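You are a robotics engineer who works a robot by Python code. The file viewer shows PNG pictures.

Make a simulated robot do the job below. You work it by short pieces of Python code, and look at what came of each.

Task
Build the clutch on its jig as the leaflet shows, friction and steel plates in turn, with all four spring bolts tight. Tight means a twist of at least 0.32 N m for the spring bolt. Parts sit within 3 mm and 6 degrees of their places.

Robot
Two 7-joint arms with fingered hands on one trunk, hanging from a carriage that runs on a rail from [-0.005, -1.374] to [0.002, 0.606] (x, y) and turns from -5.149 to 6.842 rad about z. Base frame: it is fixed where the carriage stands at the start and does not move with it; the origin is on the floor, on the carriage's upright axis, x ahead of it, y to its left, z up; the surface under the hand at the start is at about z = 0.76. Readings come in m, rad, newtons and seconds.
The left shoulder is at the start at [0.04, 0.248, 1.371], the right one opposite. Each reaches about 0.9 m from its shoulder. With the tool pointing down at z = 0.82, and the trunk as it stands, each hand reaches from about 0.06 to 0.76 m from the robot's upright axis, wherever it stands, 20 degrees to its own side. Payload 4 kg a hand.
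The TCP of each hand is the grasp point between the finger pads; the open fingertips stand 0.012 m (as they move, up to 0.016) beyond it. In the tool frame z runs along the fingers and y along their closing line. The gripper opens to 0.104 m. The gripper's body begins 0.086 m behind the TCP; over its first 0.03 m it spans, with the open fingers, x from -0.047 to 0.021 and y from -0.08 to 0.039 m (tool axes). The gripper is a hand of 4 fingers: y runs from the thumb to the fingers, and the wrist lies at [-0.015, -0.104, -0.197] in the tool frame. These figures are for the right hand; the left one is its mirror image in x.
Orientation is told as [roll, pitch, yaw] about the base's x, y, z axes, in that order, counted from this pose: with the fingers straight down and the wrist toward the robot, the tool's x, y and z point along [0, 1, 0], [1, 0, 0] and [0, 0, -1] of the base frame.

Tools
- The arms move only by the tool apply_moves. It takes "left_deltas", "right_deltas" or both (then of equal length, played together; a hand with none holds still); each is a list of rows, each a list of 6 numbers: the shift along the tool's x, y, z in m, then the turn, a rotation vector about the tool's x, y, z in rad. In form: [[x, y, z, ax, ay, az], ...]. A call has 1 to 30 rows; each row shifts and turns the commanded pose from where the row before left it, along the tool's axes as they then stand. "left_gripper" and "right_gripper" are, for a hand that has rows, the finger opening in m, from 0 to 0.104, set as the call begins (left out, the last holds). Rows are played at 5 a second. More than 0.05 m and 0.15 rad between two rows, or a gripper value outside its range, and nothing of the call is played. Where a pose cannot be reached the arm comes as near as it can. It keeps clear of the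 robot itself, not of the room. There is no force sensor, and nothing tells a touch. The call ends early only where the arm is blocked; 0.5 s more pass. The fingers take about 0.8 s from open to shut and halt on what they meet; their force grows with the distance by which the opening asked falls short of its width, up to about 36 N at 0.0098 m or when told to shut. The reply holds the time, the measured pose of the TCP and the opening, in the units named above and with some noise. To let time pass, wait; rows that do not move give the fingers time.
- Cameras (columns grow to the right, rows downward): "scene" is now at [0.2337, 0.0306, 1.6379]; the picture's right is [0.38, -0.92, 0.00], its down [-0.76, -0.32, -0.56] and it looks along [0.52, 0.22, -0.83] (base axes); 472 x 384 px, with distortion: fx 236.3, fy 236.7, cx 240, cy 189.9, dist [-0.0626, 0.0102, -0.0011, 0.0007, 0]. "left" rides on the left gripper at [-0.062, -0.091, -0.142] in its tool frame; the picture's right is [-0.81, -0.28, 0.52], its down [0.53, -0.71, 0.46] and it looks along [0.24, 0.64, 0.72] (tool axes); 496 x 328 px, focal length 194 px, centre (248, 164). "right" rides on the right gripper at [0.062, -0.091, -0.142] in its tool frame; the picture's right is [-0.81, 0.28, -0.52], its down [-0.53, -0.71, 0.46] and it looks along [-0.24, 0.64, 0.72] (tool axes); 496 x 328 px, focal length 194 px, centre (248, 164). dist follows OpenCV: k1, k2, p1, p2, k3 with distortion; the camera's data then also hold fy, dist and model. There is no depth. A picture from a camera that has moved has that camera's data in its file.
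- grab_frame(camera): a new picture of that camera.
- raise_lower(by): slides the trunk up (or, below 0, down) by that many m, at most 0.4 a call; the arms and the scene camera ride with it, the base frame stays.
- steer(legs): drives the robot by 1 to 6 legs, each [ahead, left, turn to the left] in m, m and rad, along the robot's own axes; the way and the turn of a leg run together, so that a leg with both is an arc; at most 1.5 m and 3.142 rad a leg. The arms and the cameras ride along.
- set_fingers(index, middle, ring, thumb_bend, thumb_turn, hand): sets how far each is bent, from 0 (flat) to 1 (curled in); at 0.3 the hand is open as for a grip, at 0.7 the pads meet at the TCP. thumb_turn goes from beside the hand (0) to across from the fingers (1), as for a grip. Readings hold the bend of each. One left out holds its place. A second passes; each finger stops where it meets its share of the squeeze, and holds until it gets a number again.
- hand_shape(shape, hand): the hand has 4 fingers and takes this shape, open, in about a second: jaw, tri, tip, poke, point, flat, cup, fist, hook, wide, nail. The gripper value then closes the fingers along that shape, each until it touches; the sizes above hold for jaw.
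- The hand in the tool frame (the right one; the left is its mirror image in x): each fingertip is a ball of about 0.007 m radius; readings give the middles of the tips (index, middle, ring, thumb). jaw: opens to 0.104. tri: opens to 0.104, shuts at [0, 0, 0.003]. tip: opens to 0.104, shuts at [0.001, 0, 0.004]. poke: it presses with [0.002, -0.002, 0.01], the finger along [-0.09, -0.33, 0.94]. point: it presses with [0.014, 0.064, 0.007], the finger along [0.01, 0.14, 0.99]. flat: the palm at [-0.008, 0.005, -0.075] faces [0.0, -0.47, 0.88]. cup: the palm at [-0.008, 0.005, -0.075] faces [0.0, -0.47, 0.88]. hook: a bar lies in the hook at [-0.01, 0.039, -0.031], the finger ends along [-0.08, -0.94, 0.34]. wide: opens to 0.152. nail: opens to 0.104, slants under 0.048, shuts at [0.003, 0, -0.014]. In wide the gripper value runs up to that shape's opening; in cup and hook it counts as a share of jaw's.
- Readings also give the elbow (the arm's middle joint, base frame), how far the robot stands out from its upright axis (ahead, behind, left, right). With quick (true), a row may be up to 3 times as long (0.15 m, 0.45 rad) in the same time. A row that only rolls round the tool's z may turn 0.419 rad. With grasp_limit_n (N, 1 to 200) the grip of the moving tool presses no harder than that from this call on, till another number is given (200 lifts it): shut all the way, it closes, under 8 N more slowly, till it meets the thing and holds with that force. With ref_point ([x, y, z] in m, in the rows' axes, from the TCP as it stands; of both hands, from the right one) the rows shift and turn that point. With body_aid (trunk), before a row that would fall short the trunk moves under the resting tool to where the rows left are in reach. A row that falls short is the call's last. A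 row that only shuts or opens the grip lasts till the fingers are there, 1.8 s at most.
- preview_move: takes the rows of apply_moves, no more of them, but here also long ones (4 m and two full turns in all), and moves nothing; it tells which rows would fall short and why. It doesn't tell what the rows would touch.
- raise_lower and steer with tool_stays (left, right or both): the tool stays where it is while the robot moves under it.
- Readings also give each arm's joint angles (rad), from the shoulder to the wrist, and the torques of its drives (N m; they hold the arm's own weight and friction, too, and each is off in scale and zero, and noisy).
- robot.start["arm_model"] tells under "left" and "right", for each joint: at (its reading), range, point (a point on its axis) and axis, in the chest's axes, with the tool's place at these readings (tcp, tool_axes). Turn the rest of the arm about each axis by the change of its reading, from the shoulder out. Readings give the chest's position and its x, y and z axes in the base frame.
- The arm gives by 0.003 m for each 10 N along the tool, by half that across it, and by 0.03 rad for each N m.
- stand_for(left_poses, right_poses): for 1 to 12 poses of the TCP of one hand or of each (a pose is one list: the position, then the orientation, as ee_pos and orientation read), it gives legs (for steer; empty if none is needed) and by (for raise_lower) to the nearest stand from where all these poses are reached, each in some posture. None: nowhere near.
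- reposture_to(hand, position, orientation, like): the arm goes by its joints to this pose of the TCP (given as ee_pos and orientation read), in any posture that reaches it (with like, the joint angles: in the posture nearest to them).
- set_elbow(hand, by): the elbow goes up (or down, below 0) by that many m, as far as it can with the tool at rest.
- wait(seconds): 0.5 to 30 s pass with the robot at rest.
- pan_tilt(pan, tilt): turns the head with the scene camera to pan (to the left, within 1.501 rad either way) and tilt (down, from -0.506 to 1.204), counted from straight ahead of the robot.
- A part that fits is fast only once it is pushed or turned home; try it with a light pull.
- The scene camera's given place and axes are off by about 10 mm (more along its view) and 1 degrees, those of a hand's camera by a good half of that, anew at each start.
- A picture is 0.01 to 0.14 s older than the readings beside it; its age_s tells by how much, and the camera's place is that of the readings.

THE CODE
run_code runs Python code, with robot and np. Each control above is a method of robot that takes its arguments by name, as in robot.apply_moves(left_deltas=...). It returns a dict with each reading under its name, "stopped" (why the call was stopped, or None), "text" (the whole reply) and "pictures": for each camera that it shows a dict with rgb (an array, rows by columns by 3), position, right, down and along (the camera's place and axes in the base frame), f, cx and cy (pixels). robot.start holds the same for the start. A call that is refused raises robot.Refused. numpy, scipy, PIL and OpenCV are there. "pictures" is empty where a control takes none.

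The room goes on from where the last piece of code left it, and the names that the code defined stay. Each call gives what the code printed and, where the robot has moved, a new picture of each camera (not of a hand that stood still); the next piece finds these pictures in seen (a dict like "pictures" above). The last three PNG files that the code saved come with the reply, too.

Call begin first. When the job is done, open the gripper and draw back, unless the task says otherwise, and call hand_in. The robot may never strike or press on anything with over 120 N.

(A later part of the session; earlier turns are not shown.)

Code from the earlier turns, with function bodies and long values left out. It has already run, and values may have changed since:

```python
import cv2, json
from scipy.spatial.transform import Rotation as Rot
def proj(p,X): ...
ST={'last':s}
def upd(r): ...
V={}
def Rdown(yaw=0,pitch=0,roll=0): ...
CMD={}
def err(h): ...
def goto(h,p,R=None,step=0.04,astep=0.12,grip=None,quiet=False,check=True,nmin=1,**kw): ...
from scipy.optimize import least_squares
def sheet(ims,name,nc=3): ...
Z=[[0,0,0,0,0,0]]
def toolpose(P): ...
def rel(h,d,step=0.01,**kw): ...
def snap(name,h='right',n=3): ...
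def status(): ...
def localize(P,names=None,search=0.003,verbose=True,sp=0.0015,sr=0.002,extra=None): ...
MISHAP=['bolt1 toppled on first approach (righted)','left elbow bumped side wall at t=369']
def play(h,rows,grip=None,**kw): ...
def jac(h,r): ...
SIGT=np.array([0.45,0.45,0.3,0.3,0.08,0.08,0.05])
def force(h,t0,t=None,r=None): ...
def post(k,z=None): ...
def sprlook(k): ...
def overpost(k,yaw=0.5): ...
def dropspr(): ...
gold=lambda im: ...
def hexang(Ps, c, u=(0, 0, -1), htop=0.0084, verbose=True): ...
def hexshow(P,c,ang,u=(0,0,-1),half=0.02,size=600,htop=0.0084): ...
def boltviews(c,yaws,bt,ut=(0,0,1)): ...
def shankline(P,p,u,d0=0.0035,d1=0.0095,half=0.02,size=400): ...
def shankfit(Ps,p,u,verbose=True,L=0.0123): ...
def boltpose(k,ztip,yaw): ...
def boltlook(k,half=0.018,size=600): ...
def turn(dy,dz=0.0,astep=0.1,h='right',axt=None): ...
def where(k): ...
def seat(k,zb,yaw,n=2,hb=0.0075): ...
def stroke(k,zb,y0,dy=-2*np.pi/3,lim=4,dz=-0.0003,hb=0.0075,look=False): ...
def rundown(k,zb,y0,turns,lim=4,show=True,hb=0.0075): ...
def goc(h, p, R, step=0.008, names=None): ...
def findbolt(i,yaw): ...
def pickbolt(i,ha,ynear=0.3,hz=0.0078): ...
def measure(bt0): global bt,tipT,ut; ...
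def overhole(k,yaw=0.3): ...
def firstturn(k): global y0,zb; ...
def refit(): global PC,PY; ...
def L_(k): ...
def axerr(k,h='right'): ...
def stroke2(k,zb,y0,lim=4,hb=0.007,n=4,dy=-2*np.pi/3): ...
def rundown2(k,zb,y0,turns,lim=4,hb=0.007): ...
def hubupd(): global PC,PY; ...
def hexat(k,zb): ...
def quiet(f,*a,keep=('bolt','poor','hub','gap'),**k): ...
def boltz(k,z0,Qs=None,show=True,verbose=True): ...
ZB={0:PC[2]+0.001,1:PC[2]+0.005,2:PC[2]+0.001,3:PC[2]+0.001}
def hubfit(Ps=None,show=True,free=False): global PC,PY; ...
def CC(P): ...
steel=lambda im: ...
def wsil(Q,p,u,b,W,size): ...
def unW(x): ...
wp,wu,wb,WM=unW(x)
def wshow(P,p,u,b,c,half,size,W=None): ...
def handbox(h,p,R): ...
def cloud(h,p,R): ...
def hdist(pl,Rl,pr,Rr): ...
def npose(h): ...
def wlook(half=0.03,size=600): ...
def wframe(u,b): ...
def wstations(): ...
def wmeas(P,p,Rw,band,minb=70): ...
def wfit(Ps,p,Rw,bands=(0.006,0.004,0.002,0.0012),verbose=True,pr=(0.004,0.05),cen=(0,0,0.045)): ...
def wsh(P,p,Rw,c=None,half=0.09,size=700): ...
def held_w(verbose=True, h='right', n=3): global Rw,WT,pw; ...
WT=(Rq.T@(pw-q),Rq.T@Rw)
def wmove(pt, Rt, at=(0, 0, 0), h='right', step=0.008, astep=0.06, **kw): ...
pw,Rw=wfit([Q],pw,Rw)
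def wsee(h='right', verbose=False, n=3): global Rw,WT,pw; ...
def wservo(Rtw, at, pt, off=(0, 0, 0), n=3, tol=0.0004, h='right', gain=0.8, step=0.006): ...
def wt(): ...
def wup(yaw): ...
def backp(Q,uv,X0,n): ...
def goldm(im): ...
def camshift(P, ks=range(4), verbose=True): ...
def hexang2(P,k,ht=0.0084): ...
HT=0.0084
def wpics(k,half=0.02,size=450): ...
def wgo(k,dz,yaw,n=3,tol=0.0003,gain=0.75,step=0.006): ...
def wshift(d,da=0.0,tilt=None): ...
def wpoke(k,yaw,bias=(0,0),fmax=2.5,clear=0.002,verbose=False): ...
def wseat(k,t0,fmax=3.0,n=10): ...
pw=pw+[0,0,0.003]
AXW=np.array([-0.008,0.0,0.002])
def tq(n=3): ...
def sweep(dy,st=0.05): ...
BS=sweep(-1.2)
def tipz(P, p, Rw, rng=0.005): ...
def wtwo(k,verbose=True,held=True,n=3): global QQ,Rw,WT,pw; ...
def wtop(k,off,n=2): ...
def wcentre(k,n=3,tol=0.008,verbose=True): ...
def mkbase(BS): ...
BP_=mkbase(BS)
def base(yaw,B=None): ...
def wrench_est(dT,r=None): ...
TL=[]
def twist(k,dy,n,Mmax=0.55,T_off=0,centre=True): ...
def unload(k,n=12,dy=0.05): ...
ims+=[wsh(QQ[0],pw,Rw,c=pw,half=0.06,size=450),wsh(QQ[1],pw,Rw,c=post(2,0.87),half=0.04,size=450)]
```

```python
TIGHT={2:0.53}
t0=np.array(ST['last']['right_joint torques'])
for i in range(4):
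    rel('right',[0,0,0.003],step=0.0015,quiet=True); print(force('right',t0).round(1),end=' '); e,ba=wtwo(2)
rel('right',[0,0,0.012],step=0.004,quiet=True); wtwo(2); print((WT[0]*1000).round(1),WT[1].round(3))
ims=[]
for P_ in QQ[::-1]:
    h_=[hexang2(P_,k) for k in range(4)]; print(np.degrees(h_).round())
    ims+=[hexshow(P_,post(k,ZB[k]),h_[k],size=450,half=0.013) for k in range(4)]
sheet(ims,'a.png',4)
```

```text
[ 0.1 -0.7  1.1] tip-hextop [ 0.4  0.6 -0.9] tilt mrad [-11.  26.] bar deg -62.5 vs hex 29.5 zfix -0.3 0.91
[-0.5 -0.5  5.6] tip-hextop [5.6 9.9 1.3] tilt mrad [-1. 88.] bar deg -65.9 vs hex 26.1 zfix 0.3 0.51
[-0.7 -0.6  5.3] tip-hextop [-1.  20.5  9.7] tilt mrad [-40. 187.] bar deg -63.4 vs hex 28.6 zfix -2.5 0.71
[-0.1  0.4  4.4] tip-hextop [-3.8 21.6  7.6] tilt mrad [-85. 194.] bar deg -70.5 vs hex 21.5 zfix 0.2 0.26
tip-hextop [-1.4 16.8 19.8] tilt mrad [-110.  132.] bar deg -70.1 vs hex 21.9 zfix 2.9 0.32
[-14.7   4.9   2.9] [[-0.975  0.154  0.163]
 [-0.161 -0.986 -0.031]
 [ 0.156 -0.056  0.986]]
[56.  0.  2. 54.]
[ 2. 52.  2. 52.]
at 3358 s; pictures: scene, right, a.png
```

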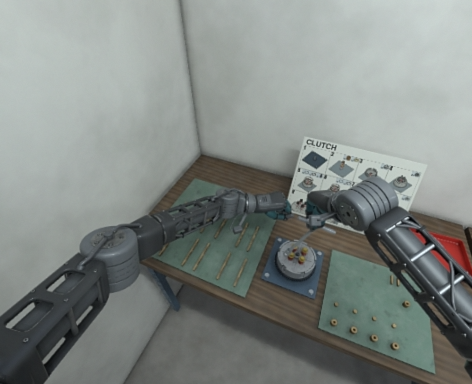

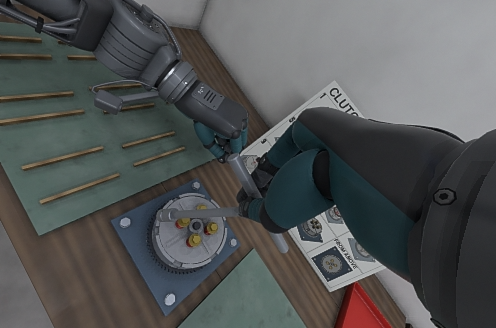

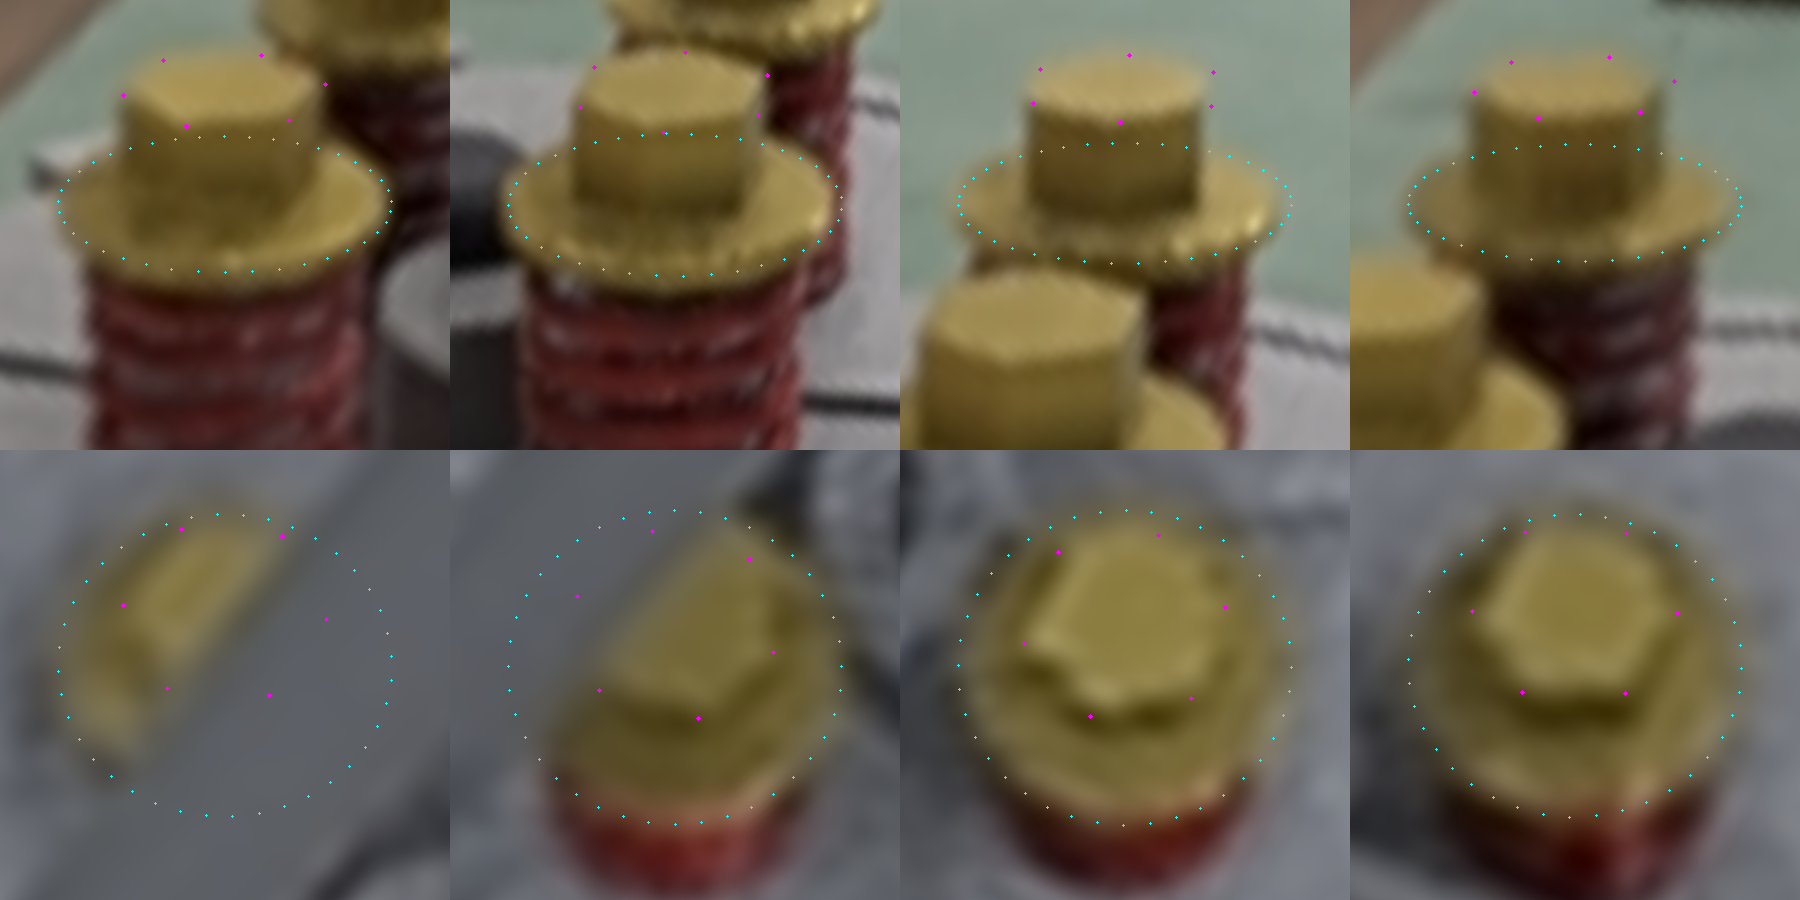

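```python
MISHAP.append('wrench swivelled ~35 deg in the grip after lifting off the first tightened bolt')
PR=snap('kright','right',4); QR=localize(PR,verbose=False); QL=localize(snap('kleft','left',4),verbose=False); q,Rq=toolpose(PR); print(q,ST['last']['right_fingertips'],ST['last']['right_finger_gap'])
sheet([cv2.resize(PR['rgb'][100:300,120:340],None,fx=4.5,fy=4.5,interpolation=cv2.INTER_CUBIC),cv2.resize(V['kleft']['rgb'][0:200,276:496],None,fx=4.5,fy=4.5,interpolation=cv2.INTER_CUBIC)],'a.png',2)
```

```text
[0.64938253 0.39611151 1.01557435] [[0.0065, -0.0003, 0.0025], [-0.0108, 0.0031, 0.0024], [-0.0275, 0.0017, 0.0004], [-0.0007, -0.009, 0.0018]] 0.0001
at 3358 s; pictures: a.png
```

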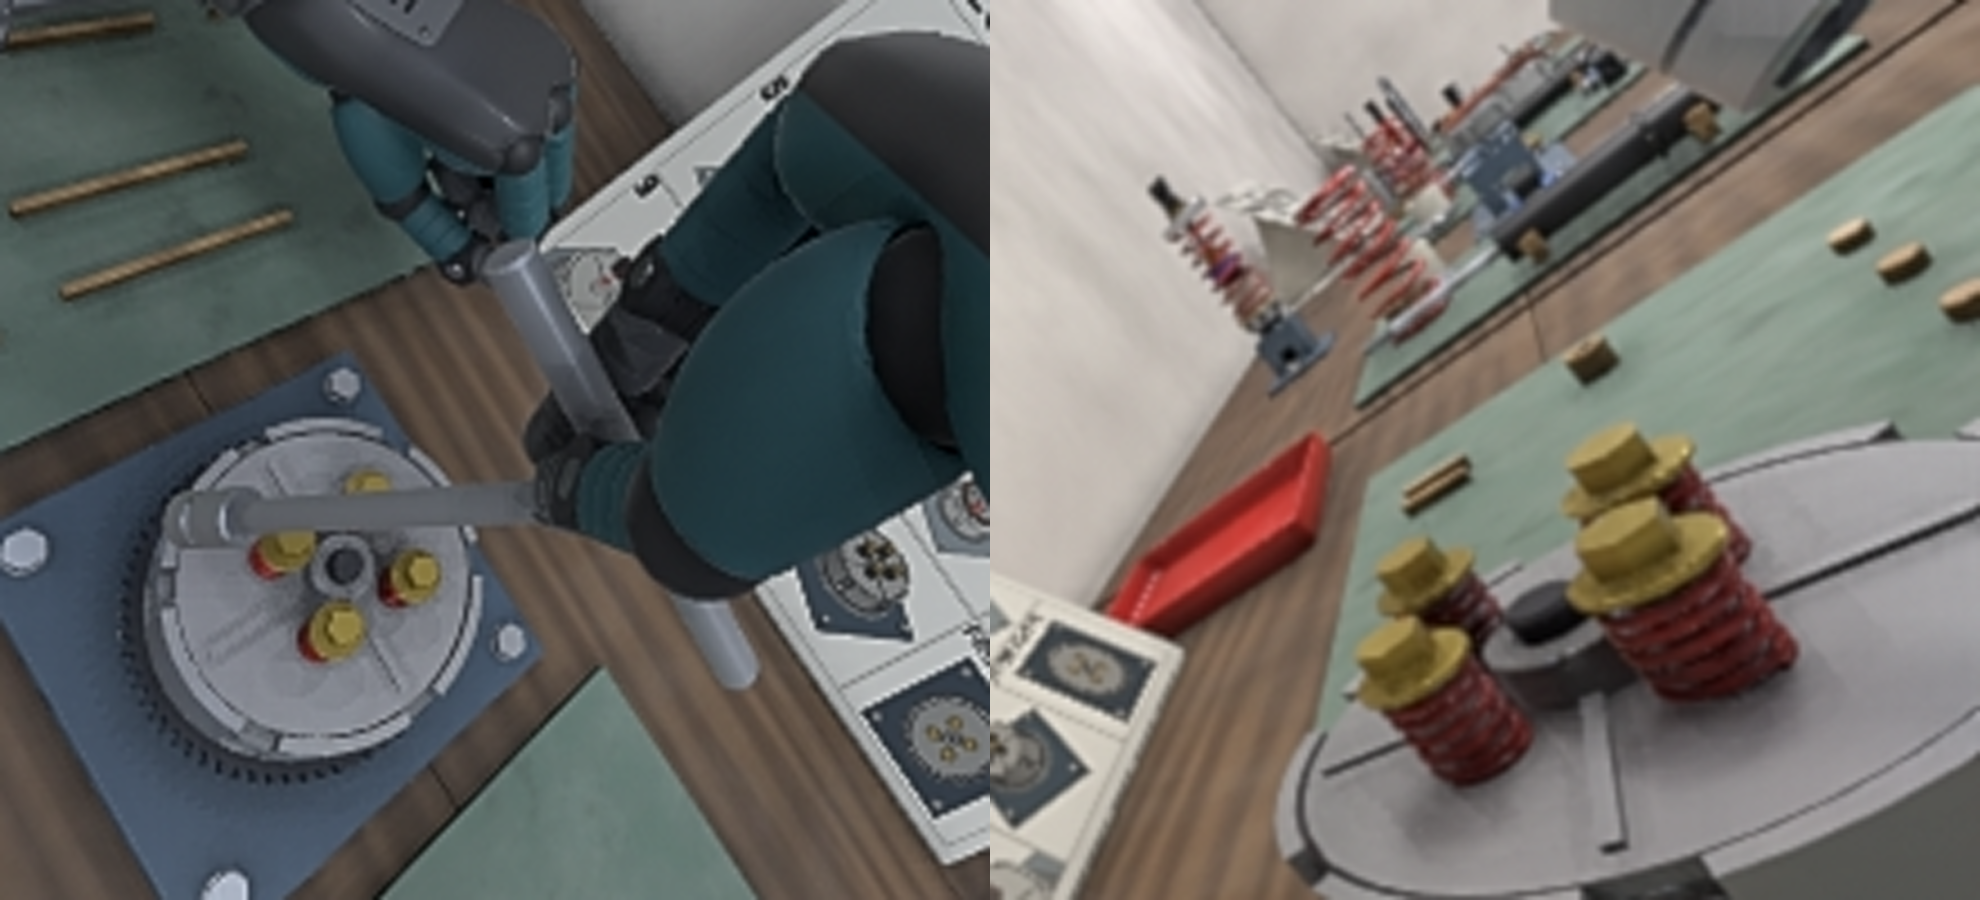

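```python
def wpnp(Q,pts,uv,p0,R0_):
    def un(x): return p0+x[:3],Rot.from_rotvec(x[3:]).as_matrix()@R0_
    def res(x): p,R=un(x); return np.concatenate([(proj(Q,p+np.array(pts)@R.T)-np.array(uv)).ravel(),x[:3]/0.05])
    so=least_squares(res,np.zeros(6),x_scale=[0.01]*3+[0.1]*3); print('pnp res',so.fun.round(1)); return un(so.x)
px=lambda a,b:(120+(a+0.5)/4.5-0.5,100+(b+0.5)/4.5-0.5)
Rg=Rq@Rot.from_rotvec([0,0.7,0]).as_matrix()@wframe([0,0,1],[-1,0,0])
pw,Rw=wpnp(QR,[[-0.059,0,0],[0.059,0,0],[0,0,0.137],[0,0,0.118]],[px(508,258),px(738,672),px(186,520),px(228,517)],q+Rq@[-0.008,0,0],Rg)
pw,Rw=wfit([QR],pw,Rw); WT=(Rq.T@(pw-q),Rq.T@Rw); print((WT[0]*1000).round(1),'b',WT[1][:,0].round(3),'u',WT[1][:,2].round(3))
sheet([wsh(QR,pw,Rw,half=0.09,size=800),wsh(QL,pw,Rw,half=0.12,size=800)],'a.png',2)
```

```text
pnp res [-0.1 -0.  -0.   0.  -0.6 -0.1  0.7  0.1 -0.1 -0.2  0.1]
wrench p [0.6494 0.3818 1.0202] u [-0.276  0.405 -0.872] b [ 0.295 -0.827 -0.478] tip [0.6107 0.4385 0.8981] n [40] med mm 0.11
[-12.4  -7.   -4.7] b [-0.869 -0.147  0.472] u [ 0.483 -0.042  0.875]
at 3358 s; pictures: a.png
```

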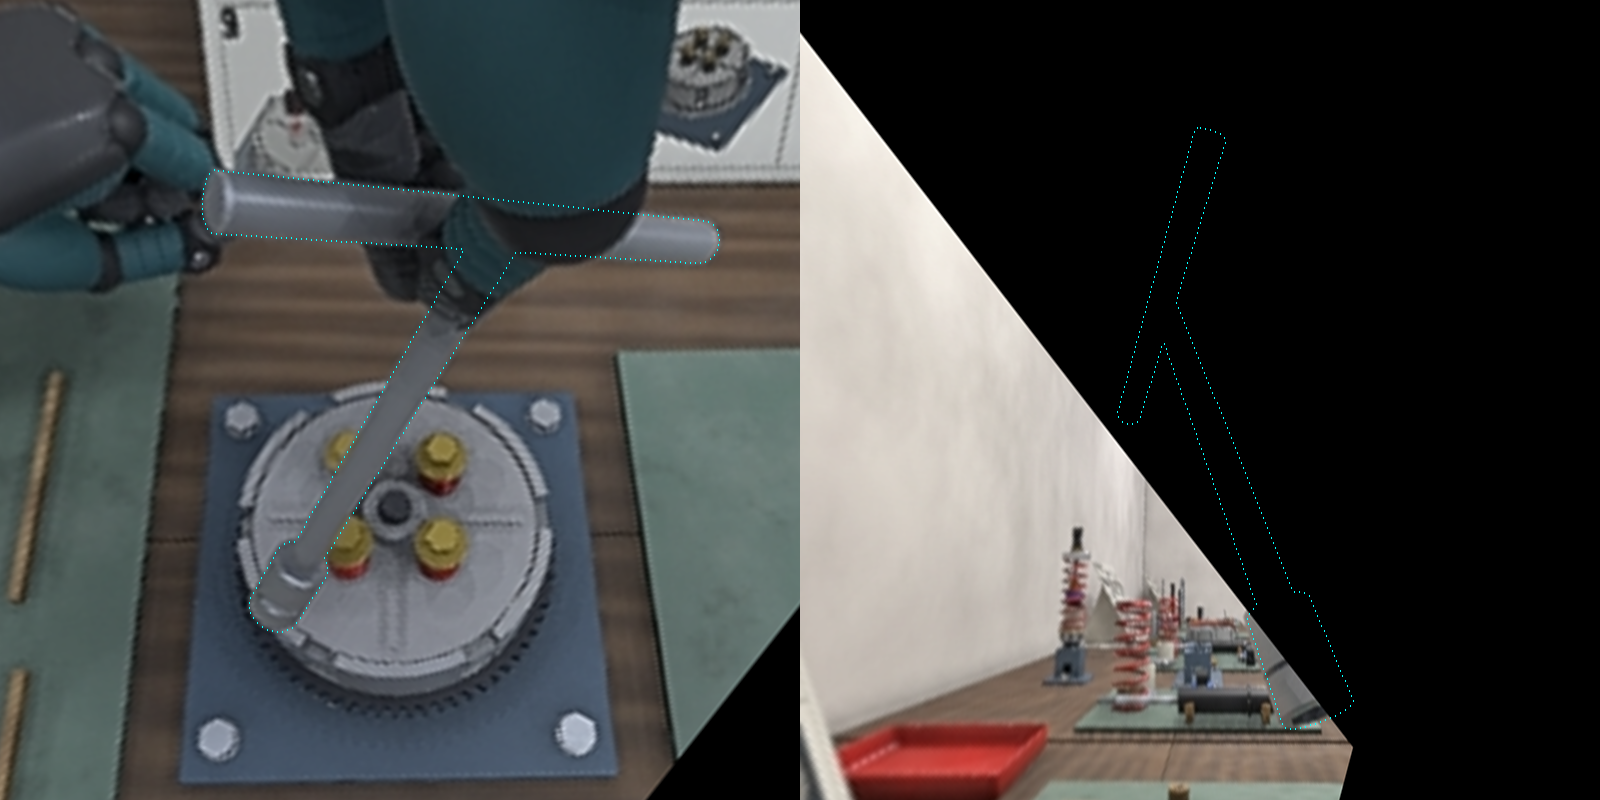

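```python
def wt2(): print('t',ST['last']['time_s'],'c',(WT[0]*1000).round(1),'b',WT[1][:,0].round(3),'u',WT[1][:,2].round(3),'tips y',[round(t[1]*1000) for t in ST['last']['right_fingertips']])
for i in range(2): upd(robot.wait(seconds=2)); held_w(False); wt2()
HA={0:np.radians(59),1:np.radians(55),2:np.radians(2),3:np.radians(54)}
k=0; yw=HA[0]-2*np.pi/3
dv=Rot.from_matrix(wup(yw)@Rw.T).as_rotvec(); R1=Rw.copy(); tp0=pw+Rw[:,2]*0.14; tp1=post(0,0.885)
for f in (0.5,1.0):
    wmove(tp0+(tp1-tp0)*f,Rot.from_rotvec(dv*f).as_matrix()@R1,at=(0,0,0.14),step=0.008,astep=0.05); held_w(); wt2()
status(); print(ST['last']['right_joint angles']); wtwo(0); sheet([wsh(QQ[0],pw,Rw,half=0.09,size=700),wsh(QQ[1],pw,Rw,c=post(0,0.875),half=0.04,size=700)],'a.png',2)
```

```text
t 3360.1 c [-12.6  -6.7  -4.3] b [-0.869 -0.146  0.473] u [ 0.484 -0.049  0.874] tips y [0, 3, 2, -8]
t 3362.1 c [-13.6  -6.3  -5.7] b [-0.87  -0.154  0.469] u [ 0.479 -0.033  0.877] tips y [0, 4, 3, -7]
wrench p [0.6693 0.3995 1.0238] u [-0.181  0.247 -0.952] b [ 0.442 -0.844 -0.303] tip [0.644  0.434  0.8905] n [36] med mm 0.11
t 3363.8 c [-15.6  -4.8  -1.8] b [-0.847 -0.104  0.522] u [ 0.528 -0.04   0.849] tips y [0, 4, 4, -8]
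wrench p [0.6794 0.4208 1.0271] u [ 0.026 -0.018 -1.   ] b [ 0.471 -0.882  0.028] tip [0.6831 0.4184 0.8872] n [39] med mm 0.12
t 3365.7 c [-13.5  -6.6  -5.2] b [-0.859 -0.124  0.497] u [ 0.504 -0.028  0.863] tips y [0, 4, 4, -8]
robot [0.0043, 0.4077, -0.1] chest [0.002, 0.4147, 1.2196] out [0.79, 0.094, 0.423, 0.309] elbows [0.3556, 0.7425, 1.0942] [0.3392, 0.1519, 1.1863] stopped None
[1.459, 0.035, -1.503, 1.203, 0.665, -1.192, 0.415]
tip-hextop [ 5.2 -3.5 31.9] tilt mrad [ 47. -27.] bar deg -63.1 vs hex -2.1 zfix 4.2 0.07
at 3366 s; pictures: scene, right, a.png
```

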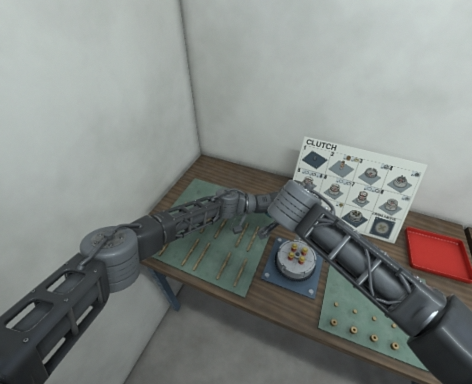

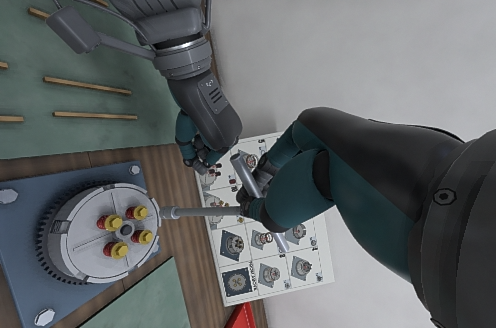

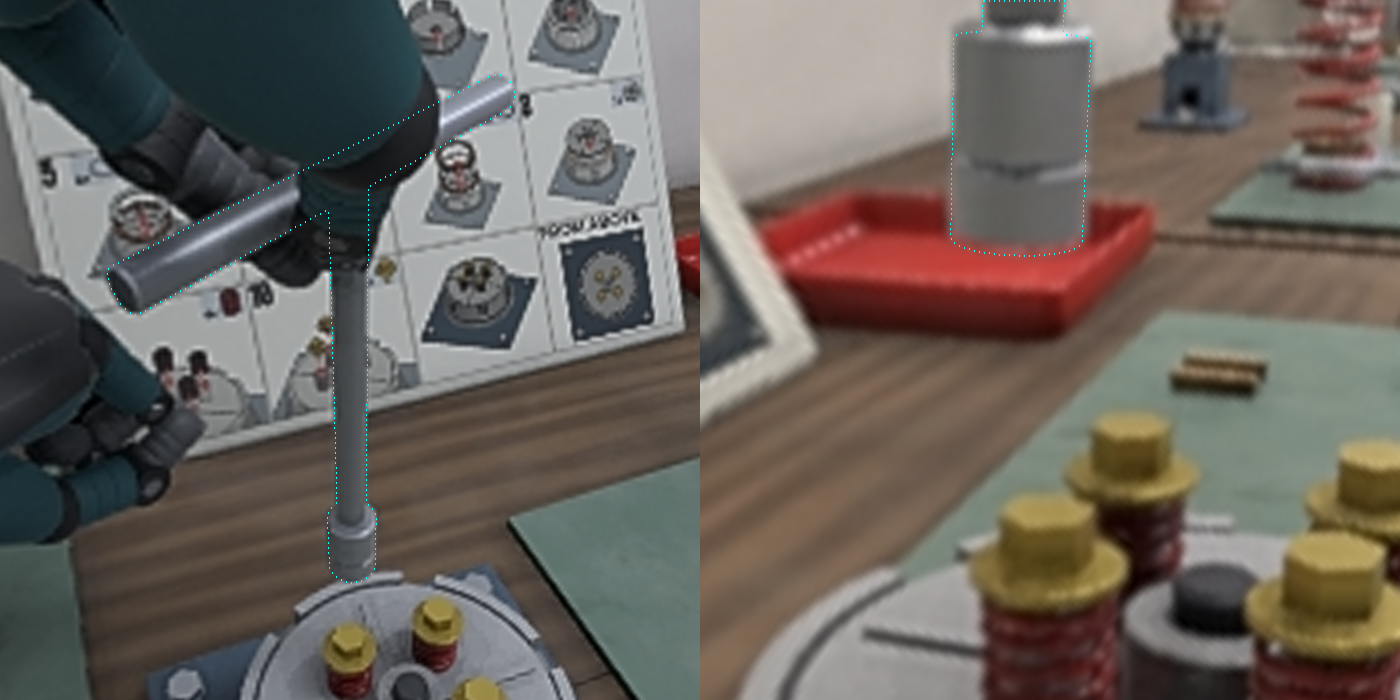

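```python
print(QQ[0]['position'],QQ[1]['position'])
wgo(0,0.012,yw,n=2); wgo(0,0.004,yw,n=3); ims=wpics(0)
for tr in range(3):
    e,t0=wpoke(0,yw); ims+=wpics(0)
    if e[2]<-0.0015: break
sheet(ims,'a.png',4); wt2()
```

```text
[0.52793897 0.47984201 1.09917583] [0.63189268 0.57624429 0.9214773 ]
tip-hextop [ 4.7 -2.7 27.9] tilt mrad [35. -9.] bar deg -67.9 vs hex -6.9 zfix 4.2 0.17
tip-hextop [ 0.7  1.5 11.2] tilt mrad [-1. 29.] bar deg -62.1 vs hex -1.1 zfix -0.7 0.45
tip-hextop [ 1.1  2.3 10.5] tilt mrad [ 8. 20.] bar deg -60.1 vs hex 0.9 zfix 2.9 0.42
tip-hextop [ 1.2  1.9 10.5] tilt mrad [ 9. 20.] bar deg -61.4 vs hex -0.4 zfix 2.2 0.43
tip-hextop [0.7 2.8 6.1] tilt mrad [5. 7.] bar deg -66.4 vs hex -5.4 zfix -5.5 0.59
tip-hextop [ 0.8 -2.2  3.9] tilt mrad [ 13. -28.] bar deg -60.2 vs hex 0.8 zfix 0.5 0.6
tip-hextop [-0.7  0.9  5. ] tilt mrad [-4. 19.] bar deg -58.2 vs hex 2.8 zfix 0.3 0.56
[-0.8  0.8  5.1]3 [0.7 0.6 4.5]4 [ 0.9 -0.5  4.3]4 [ 0.6 -1.   4.5]-0 [-0.5 -0.2  2.8]-0 [-0.7  0.5  3.2]-0 [0.3 0.2 3. ]-0 | down [0.2 0.5 2.4]-0 [ 0.5 -0.6  1.4]-1 [-2.   3.   0.8]1 [1.3 2.  0.2]-0 [1.4 1.9 0.2]-0 F [-0.8 -0.1  2.6]
[1.4 1.8 0.2]-0 [1.4 2.1 0.1]-1 [0.1 3.1 1.1]-1 [1.2 3.6 4.1]-1 [0.6 0.8 3.8]-0 [-0.4  0.4  2.5]-1 [0.3 3.7 2.7]1 [0.7 1.4 2.1]1 [2.3 5.5 1.7]-2 [0.7 2.6 2.8]0 | down [0.6 3.1 2.3]1 [1.2 3.2 1.9]0 [0.8 3.1 1.2]-0 [-0.4  2.7  0.7]1 [-0.3  2.5  0.6]0 F [0.5 0.4 2.6]
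[-0.3  2.6  0.7]1 [0.1 2.6 1.6]0 [-1.3  1.1  2.2]2 [0.1 0.3 2.3]0 [ 3.8 11.2  1.1]-2 [-0.2  5.2  1.7]-0 [0.1 2.7 1.7]-0 [ 0.3 -1.2  2. ]-3 | down [0.2 1.2 1.4]-0 [ 2.7 -2.   1.1]-2 [-0.1 -0.4  0.2]-1 [ 0.3  0.  -0.2]-2 [ 0.2  0.  -1.8]-2 [ 0.5 -0.3 -2.2]-2 F [ 0.2  0.1 -0.2]
t 3391.4 c [-17.3  -7.8  -2.2] b [-0.717 -0.197  0.669] u [0.635 0.211 0.743] tips y [1, 4, 1, -5]
at 3391 s; pictures: scene, right, a.png
```

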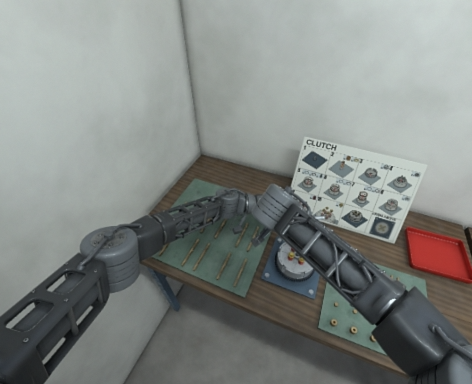

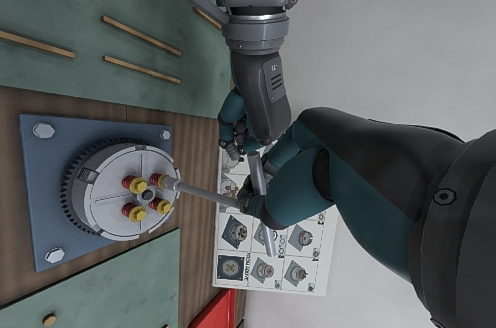

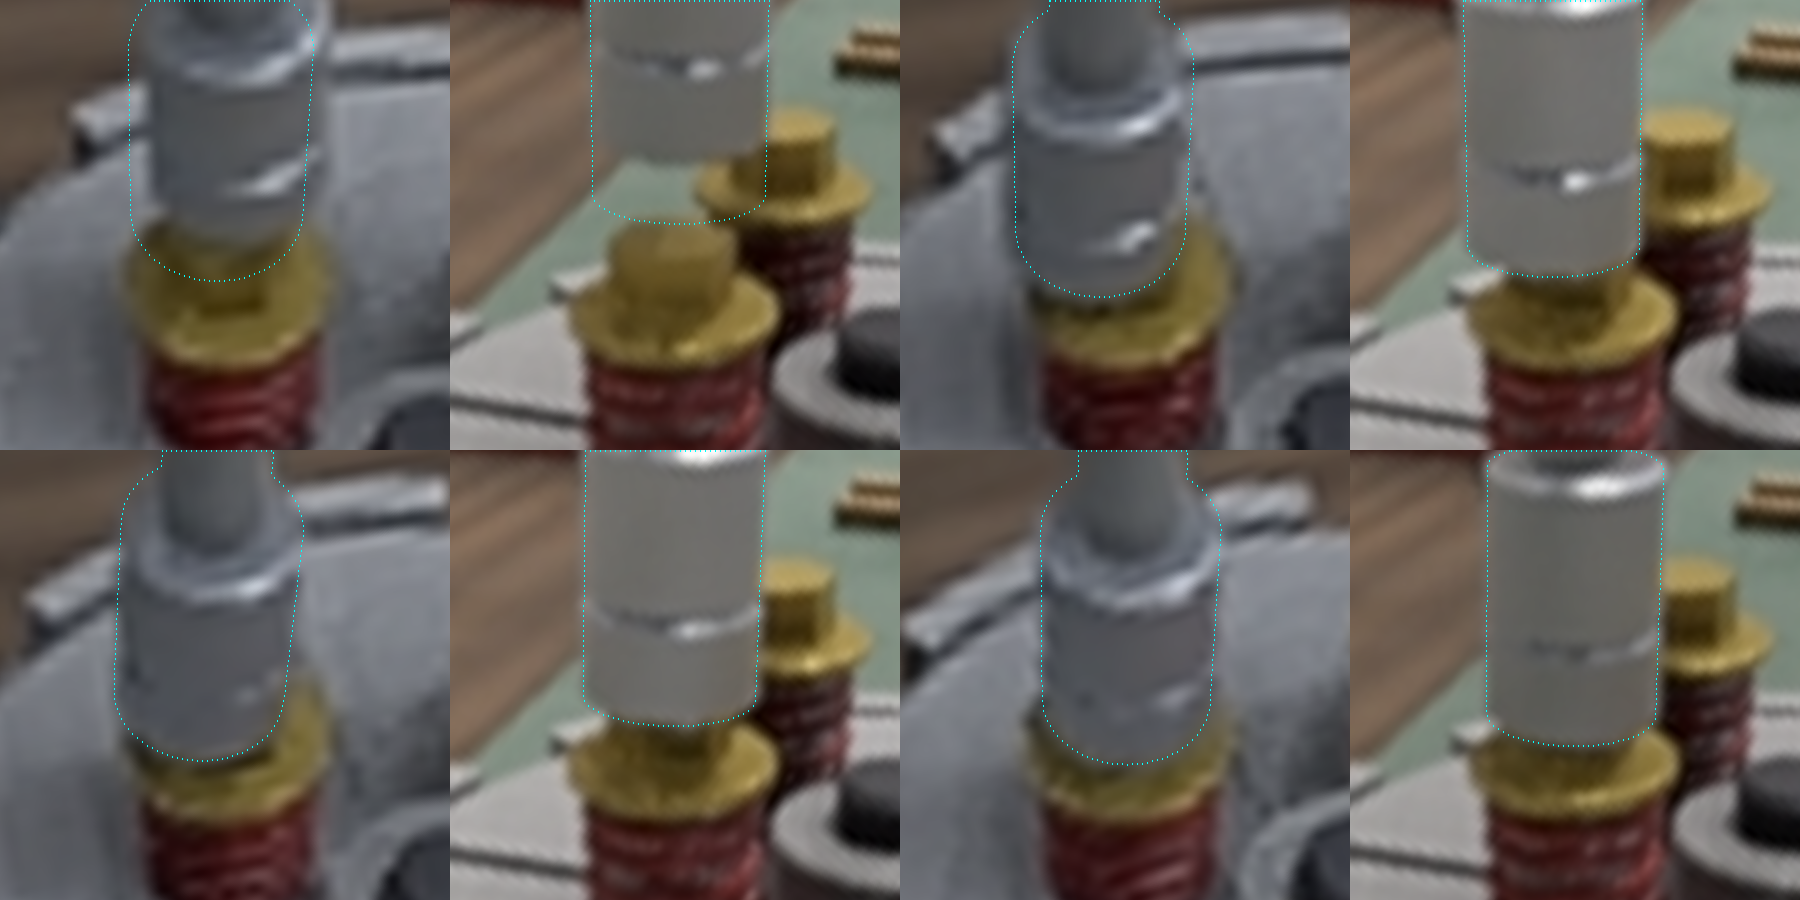

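```python
e=wseat(0,t0,n=7); sheet(wpics(0)+[wsh(QQ[0],pw,Rw,half=0.1,size=450)],'a.png',3); wt2()
```

```text
F [ 0.5 -0.3 -0.2] tip-hextop [ 0.3  0.2 -3.8] tilt mrad [9. 5.] bar deg -62.4 vs hex -1.4 zfix -0.6 0.96
  F [ 0.2 -0.1  0. ] tip-hextop [ 0.3  0.1 -4.1] tilt mrad [ 9. 13.] bar deg -62.7 vs hex -1.7 zfix -0.4 0.96
  F [-0.  -0.1  0.4] tip-hextop [ 0.1  0.2 -4.6] tilt mrad [11.  1.] bar deg -60.8 vs hex 0.2 zfix -0.4 0.97
  F [-0.1 -0.1  0.6] tip-hextop [-0.2  0.2 -4.9] tilt mrad [12.  3.] bar deg -61.3 vs hex -0.3 zfix -0.2 0.97
  F [ 0.1 -0.1  0.8] tip-hextop [-0.2  0.3 -4.6] tilt mrad [9. 8.] bar deg -62.7 vs hex -1.7 zfix -3.6 0.93
  F [-0.  -0.1  2.8] tip-hextop [-0.1  0.2 -4.6] tilt mrad [10.  6.] bar deg -61.6 vs hex -0.6 zfix -3.5 0.93
  F [0.8 0.6 5. ] tip-hextop [-0.2  0.2 -4.8] tilt mrad [10.  5.] bar deg -61.4 vs hex -0.4 zfix -3.4 0.95
t 3394.5 c [-17.6  -7.8  -3.8] b [-0.726 -0.174  0.665] u [0.635 0.203 0.746] tips y [1, 4, 1, -5]
at 3394 s; pictures: scene, right, a.png
```

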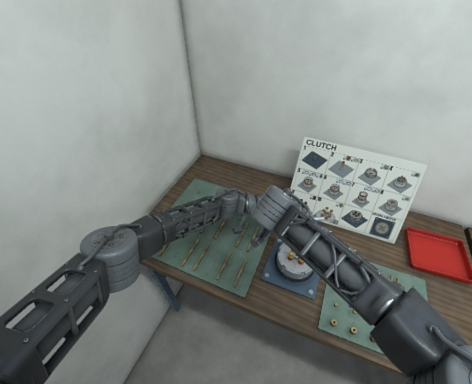

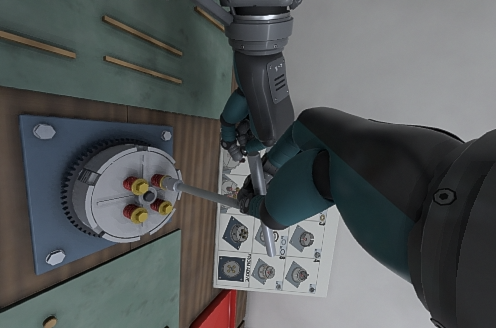

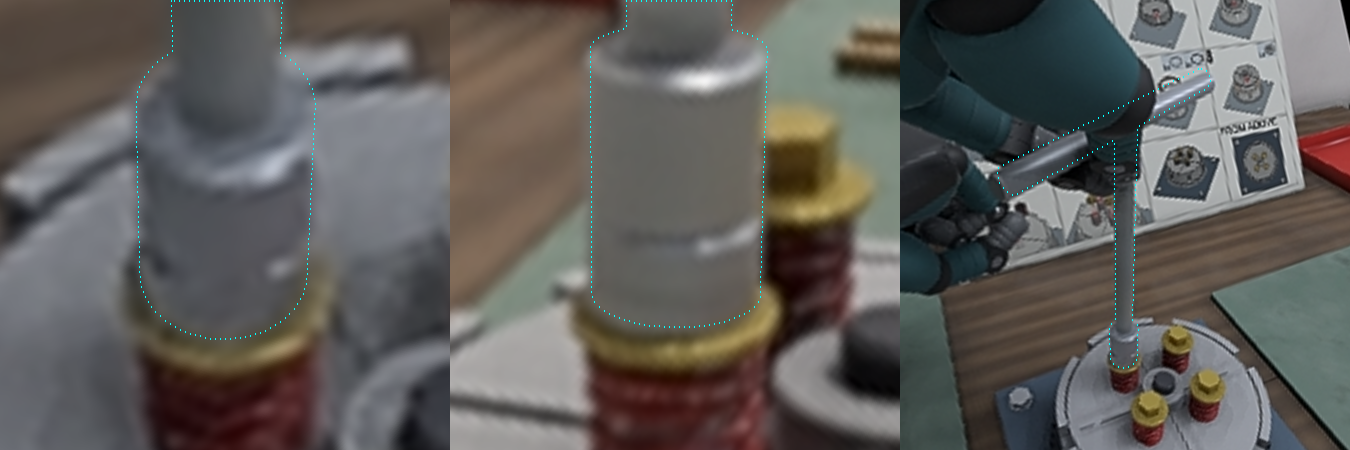

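```python
def letgo(k):
    rel('right',[0,0,0.001],quiet=True)
    for lim in (15,6): play('right',Z*3,grip=0.0,grasp_limit_n=lim)
    wtwo(k); play('right',Z*8,grip=0.02,grasp_limit_n=5); wtwo(k,held=False); play('right',Z*3,grip=0.045,grasp_limit_n=200); upd(robot.wait(seconds=1)); wtwo(k,held=False)
letgo(0); ims=[wsh(QQ[0],pw,Rw,half=0.1,size=600)]
rel('right',-0.045*CMD['right'][1][:,2],step=0.008,quiet=True)
goto('right',pw+[0,0,0.04]-Rdown(0.6)@AXW,Rdown(0.6),step=0.01,astep=0.08,quiet=True); wtwo(0,held=False); ims+=[wsh(QQ[0],pw,Rw,half=0.1,size=600)]
BS0=sweep(-1.2,0.1); sweep(1.1,0.14); B0=mkbase(BS0); print([(round(b[0],2),b[2][4:].round(2)) for b in BS0]); print(err('right'))
sheet(ims,'a.png',2)
```

```text
tip-hextop [ 1.1 -2.9 -5.9] tilt mrad [ 26. -14.] bar deg -67.5 vs hex -6.5 zfix -1.3 0.98
tip-hextop [ 0.4 -0.8 -5.8] tilt mrad [-1. -4.] bar deg -70.1 vs hex -9.1 zfix -3.6 0.94
tip-hextop [-0.1 -0.1 -5.5] tilt mrad [-5.  6.] bar deg -78.8 vs hex -17.8 zfix -3.6 0.94
tip-hextop [-0.2 -0.2 -5. ] tilt mrad [-6.  6.] bar deg -73.2 vs hex -12.2 zfix -3.3 0.91
[(0.5, array([-0.22,  0.56,  0.08])), (0.4, array([-0.29,  0.51,  0.06])), (0.3, array([-0.28,  0.48,  0.08])), (0.2, array([-0.44,  0.44,  0.07])), (0.1, array([-0.48,  0.42,  0.02])), (0.0, array([-0.55,  0.34,  0.08])), (-0.1, array([-0.56,  0.31,  0.04])), (-0.2, array([-0.64,  0.22,  0.06])), (-0.3, array([-0.7 ,  0.22,  0.08])), (-0.4, array([-0.7 ,  0.14,  0.08])), (-0.49, array([-0.71,  0.18,  0.06])), (-0.6, array([-0.7 ,  0.04,  0.08]))]
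(array([ 0.72235754,  0.65659605, -1.2338544 ]), array([-3.35166379, -4.21501344, -3.00499275]))
at 3427 s; pictures: scene, right, a.png
```

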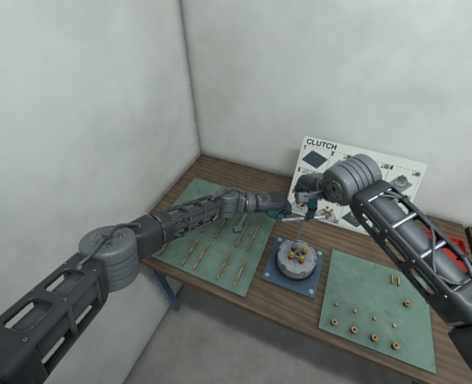

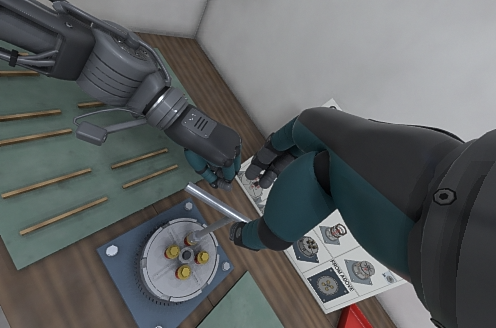

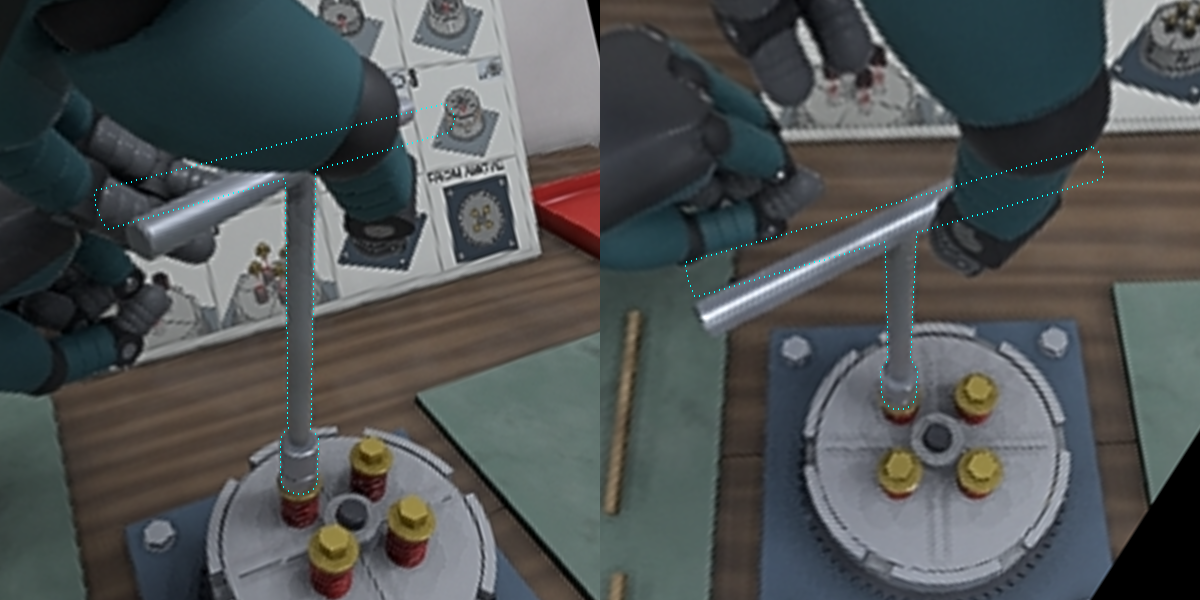

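```python
def barscan(P,p,R,rng=0.3):
    best=[]
    for a in np.arange(-rng,rng+1e-6,0.03):
        Rn=Rot.from_rotvec(R[:,2]*a).as_matrix()@R; M=wmeas(P,p,Rn,0.0015); best.append((sum(m[3] for m in M if m[0][2]<0.005 and abs(m[0][0])>0.014),-abs(a),a))
    return Rot.from_rotvec(R[:,2]*max(best)[2]).as_matrix()@R
def wtwo(k,verbose=True,held=True,n=3,scan=0.15):
    global pw,Rw,WT,QQ
    Qs={h:localize(snap('k'+h,h,n),verbose=False) for h in ('right','left')}; q,Rq=toolpose(V['kright'])
    QQ=[camshift(Qs['right'],verbose=False),camshift(Qs['left'],verbose=False)]; q=q+QQ[0]['position']-Qs['right']['position']
    if held: pw,Rw=q+Rq@WT[0],Rq@WT[1]
    pw,Rw=wfit(QQ,pw,Rw,bands=(0.004,0.002),verbose=False); dz,gq=tipz(QQ[1],pw,Rw)
    if gq>0.5: pw=pw+Rw[:,2]*dz
    if scan: Rw=barscan(QQ[0],pw,Rw,scan)
    p1=pw.copy(); pw,Rw=wfit(QQ,pw,Rw,bands=(0.002,0.001),verbose=False)
    if gq>0.5: pw[2]=p1[2]
    WT=(Rq.T@(pw-q),Rq.T@Rw)
    e=pw+Rw[:,2]*WM['L']-post(k,ZB[k]+HT); ba=np.arctan2(Rw[1,0],Rw[0,0])
    if verbose: print('tip-hextop',(e*1000).round(1),'tilt mrad',(Rw[:2,2]*1000).round(),'bar deg',np.degrees(ba).round(1),'vs hex',np.degrees((ba-HA[k]+np.pi/6)%(np.pi/3)-np.pi/6).round(1),'zfix',round(dz*1000,1),round(gq,2))
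    return e,ba
AXW=np.array([-0.008,-0.002,0.0032])
Rw=wup(np.radians(-61)); pw=post(0,ZB[0]+HT-0.0056+0.14); play('right',Z,grip=0.03)
wtop(0,0.014,n=1); wtop(0,0.0,n=3); print(ST['last']['right_fingertips'],(WT[0]*1000).round(1))
sheet([wsh(QQ[0],pw,Rw,c=pw,half=0.06,size=700),wsh(QQ[1],pw,Rw,c=post(0,0.87),half=0.04,size=700)],'a.png',2)
```

```text
tip-hextop [ 0.4 -0.8 -5.6] tilt mrad [-0. -0.] bar deg -61.4 vs hex -0.4 zfix -3.4 0.91
  d [  1.2   0.9 -24.5] [  2.   4. -17.]
tip-hextop [ 0.4 -1.  -5.6] tilt mrad [-1. -4.] bar deg -61.4 vs hex -0.4 zfix -3.2 0.92
  d [-0.2  0.1 -1.6] [-5.  2. -9.]
tip-hextop [ 0.2 -0.8 -5.3] tilt mrad [-1. -5.] bar deg -61.4 vs hex -0.4 zfix -3.3 0.92
  d [ -0.3   0.1 -15.4] [-5.  1. -9.]
tip-hextop [ 0.1 -0.5 -4.9] tilt mrad [-2. -1.] bar deg -61.6 vs hex -0.6 zfix -3.2 0.95
  d [-0.1  0.2  1.1] [ 6. -5. -5.]
tip-hextop [ 0.4 -0.7 -5.5] tilt mrad [ 0. -2.] bar deg -61.0 vs hex 0.0 zfix -3.3 0.93
  d [ 0.4  0.  -0.4] [ 2.  6. 14.]
tip-hextop [ 0.3 -0.2 -5.3] tilt mrad [-0.  2.] bar deg -61.5 vs hex -0.5 zfix -3.5 0.92
  d [-0.2  0.1 -0.1] [-1. -5. -1.]
[[0.0053, 0.0223, 0.0047], [-0.0114, 0.0219, 0.0047], [-0.0278, 0.023, 0.0007], [-0.001, -0.0223, 0.0033]] [-7.9 -2.1  3.3]
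at 3432 s; pictures: scene, right, a.png
```

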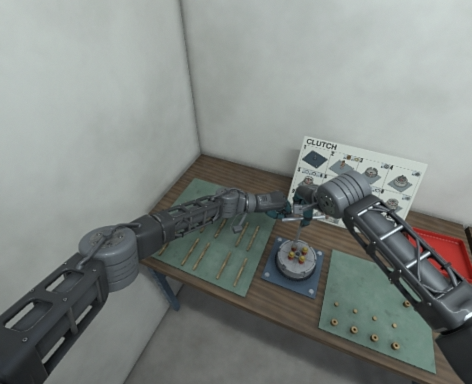

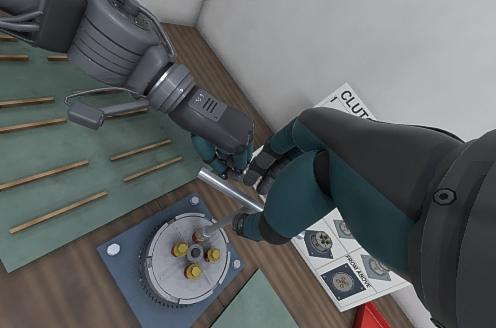

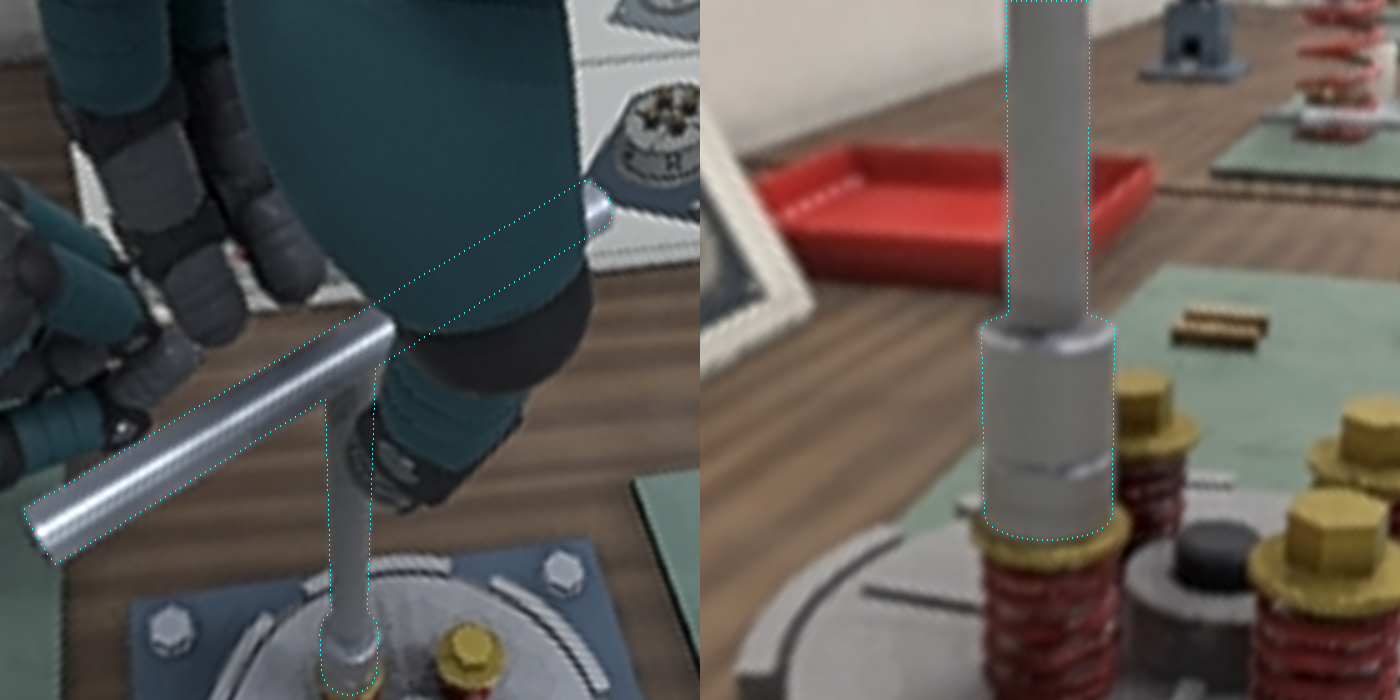

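```python
def wgrip(k):
    rel('right',[0,0,-0.0012],quiet=True)
    play('right',Z*6,grip=0.0,grasp_limit_n=12); wtwo(k,held=False); wcentre(k,1,verbose=False); play('right',Z*5,grip=0.0,grasp_limit_n=30); wcentre(k,3,verbose=False); wt2()
BP_=B0; wgrip(0); print((tq(3).mean(0)-base(ST['last']['right_orientation'][2])).round(2))
M=twist(0,-0.05,19,Mmax=0.54)
sheet([wsh(QQ[0],pw,Rw,c=pw,half=0.06,size=700),wsh(QQ[1],pw,Rw,c=post(0,0.87),half=0.04,size=700)],'a.png',2)
```

```text
tip-hextop [ 0.5 -0.8 -4.7] tilt mrad [17.  2.] bar deg -67.5 vs hex -6.5 zfix -3.3 0.94
t 3436.6 c [-7.8 -4.9  1.5] b [-0.986 -0.166 -0.001] u [-0.003  0.011  1.   ] tips y [8, 5, 3, -13]
[ 0.01  0.54  0.23 -0.83 -0.08  0.    0.07]
yaw 0.461 bar -71.1 lag 7.5 M 0.17 t7 0.08 t56 [-0.1  -0.02] F [ 0.4 -0.1 -0.4] e [ 0.3 -0.7 -5.7] tilt [-4.  2.] wt [-7.5 -4.8  2.3] tips y [7, 5, 4, -12]
yaw 0.408 bar -71.7 lag 5.1 M 0.16 t7 0.10 t56 [-0.03  0.06] F [ 0.5  0.1 -0.5] e [ 0.5 -1.6 -5.2] tilt [-6. -3.] wt [-7.4 -4.5  1.8] tips y [8, 6, 4, -12]
yaw 0.362 bar -72.0 lag 2.6 M 0.17 t7 0.11 t56 [0.01 0.01] F [ 0.4  0.1 -0.6] e [ 0.5 -1.2 -5.9] tilt [-4.  4.] wt [-7.7 -4.3  2.5] tips y [7, 4, 5, -12]
yaw 0.311 bar -73.4 lag 1.2 M 0.28 t7 0.20 t56 [-0.02 -0.03] F [ 0.4  0.1 -0.5] e [ 0.5 -1.2 -5.9] tilt [-3.  4.] wt [-8.2 -4.2  2.4] tips y [5, 5, 5, -13]
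yaw 0.263 bar -75.9 lag 1.0 M 0.26 t7 0.22 t56 [0.04 0.06] F [ 0.5  0.3 -0.6] e [ 0.7 -1.1 -5.7] tilt [-1.  3.] wt [-7.8 -4.8  2.1] tips y [6, 5, 5, -13]
yaw 0.214 bar -77.6 lag -0.2 M 0.30 t7 0.24 t56 [-0.18  0.17] F [0.8 0.2 1. ] e [ 0.8 -1.1 -6. ] tilt [-1.  5.] wt [-8.  -4.7  2.8] tips y [6, 6, 6, -13]
yaw 0.168 bar -80.0 lag -0.5 M 0.35 t7 0.28 t56 [ 0.01 -0.02] F [0.3 0.2 0.1] e [ 0.6 -1.1 -5.9] tilt [1. 5.] wt [-7.9 -4.7  2.6] tips y [6, 5, 6, -13]
yaw 0.119 bar -81.9 lag -1.4 M 0.41 t7 0.35 t56 [ 0.01 -0.  ] F [ 0.5  0.3 -0.4] e [ 0.8 -1.1 -6. ] tilt [1. 5.] wt [-7.8 -4.9  2.3] tips y [4, 5, 6, -13]
yaw 0.065 bar -83.6 lag -2.7 M 0.43 t7 0.28 t56 [-0.1  -0.26] F [ 0.4 -0.4 -0.5] e [ 0.8 -1.6 -5.9] tilt [2. 3.] wt [-8.6 -5.   2.6] tips y [4, 5, 6, -14]
yaw 0.023 bar -84.3 lag -4.6 M 0.53 t7 0.28 t56 [-0.33 -0.49] F [ 0.5 -1.1 -0.1] e [ 0.9 -1.9 -5.7] tilt [1. 8.] wt [-8.9 -4.4  2.6] tips y [4, 5, 6, -14]
yaw -0.032 bar -85.1 lag -6.7 M 0.54 t7 0.35 t56 [-0.24 -0.4 ] F [ 0.4 -0.7 -0.3] e [ 0.5 -1.  -5.5] tilt [-6. 13.] wt [-9.  -4.4  2.1] tips y [4, 5, 7, -14]
yaw -0.075 bar -88.6 lag -5.9 M 0.51 t7 0.40 t56 [-0.08 -0.26] F [ 0.3 -0.  -0.5] e [ 0.7 -1.7 -4.8] tilt [  4. -12.] wt [-7.4 -5.4  1.7] tips y [4, 6, 8, -14]
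yaw -0.127 bar -88.3 lag -9.0 M 0.55 t7 0.41 t56 [-0.13 -0.33] F [ 0.3 -0.3 -0.2] e [ 0.9 -1.7 -6.4] tilt [-0.  6.] wt [-9.  -3.9  3.4] tips y [4, 6, 8, -14]
stop
at 3455 s; pictures: scene, right, a.png
```

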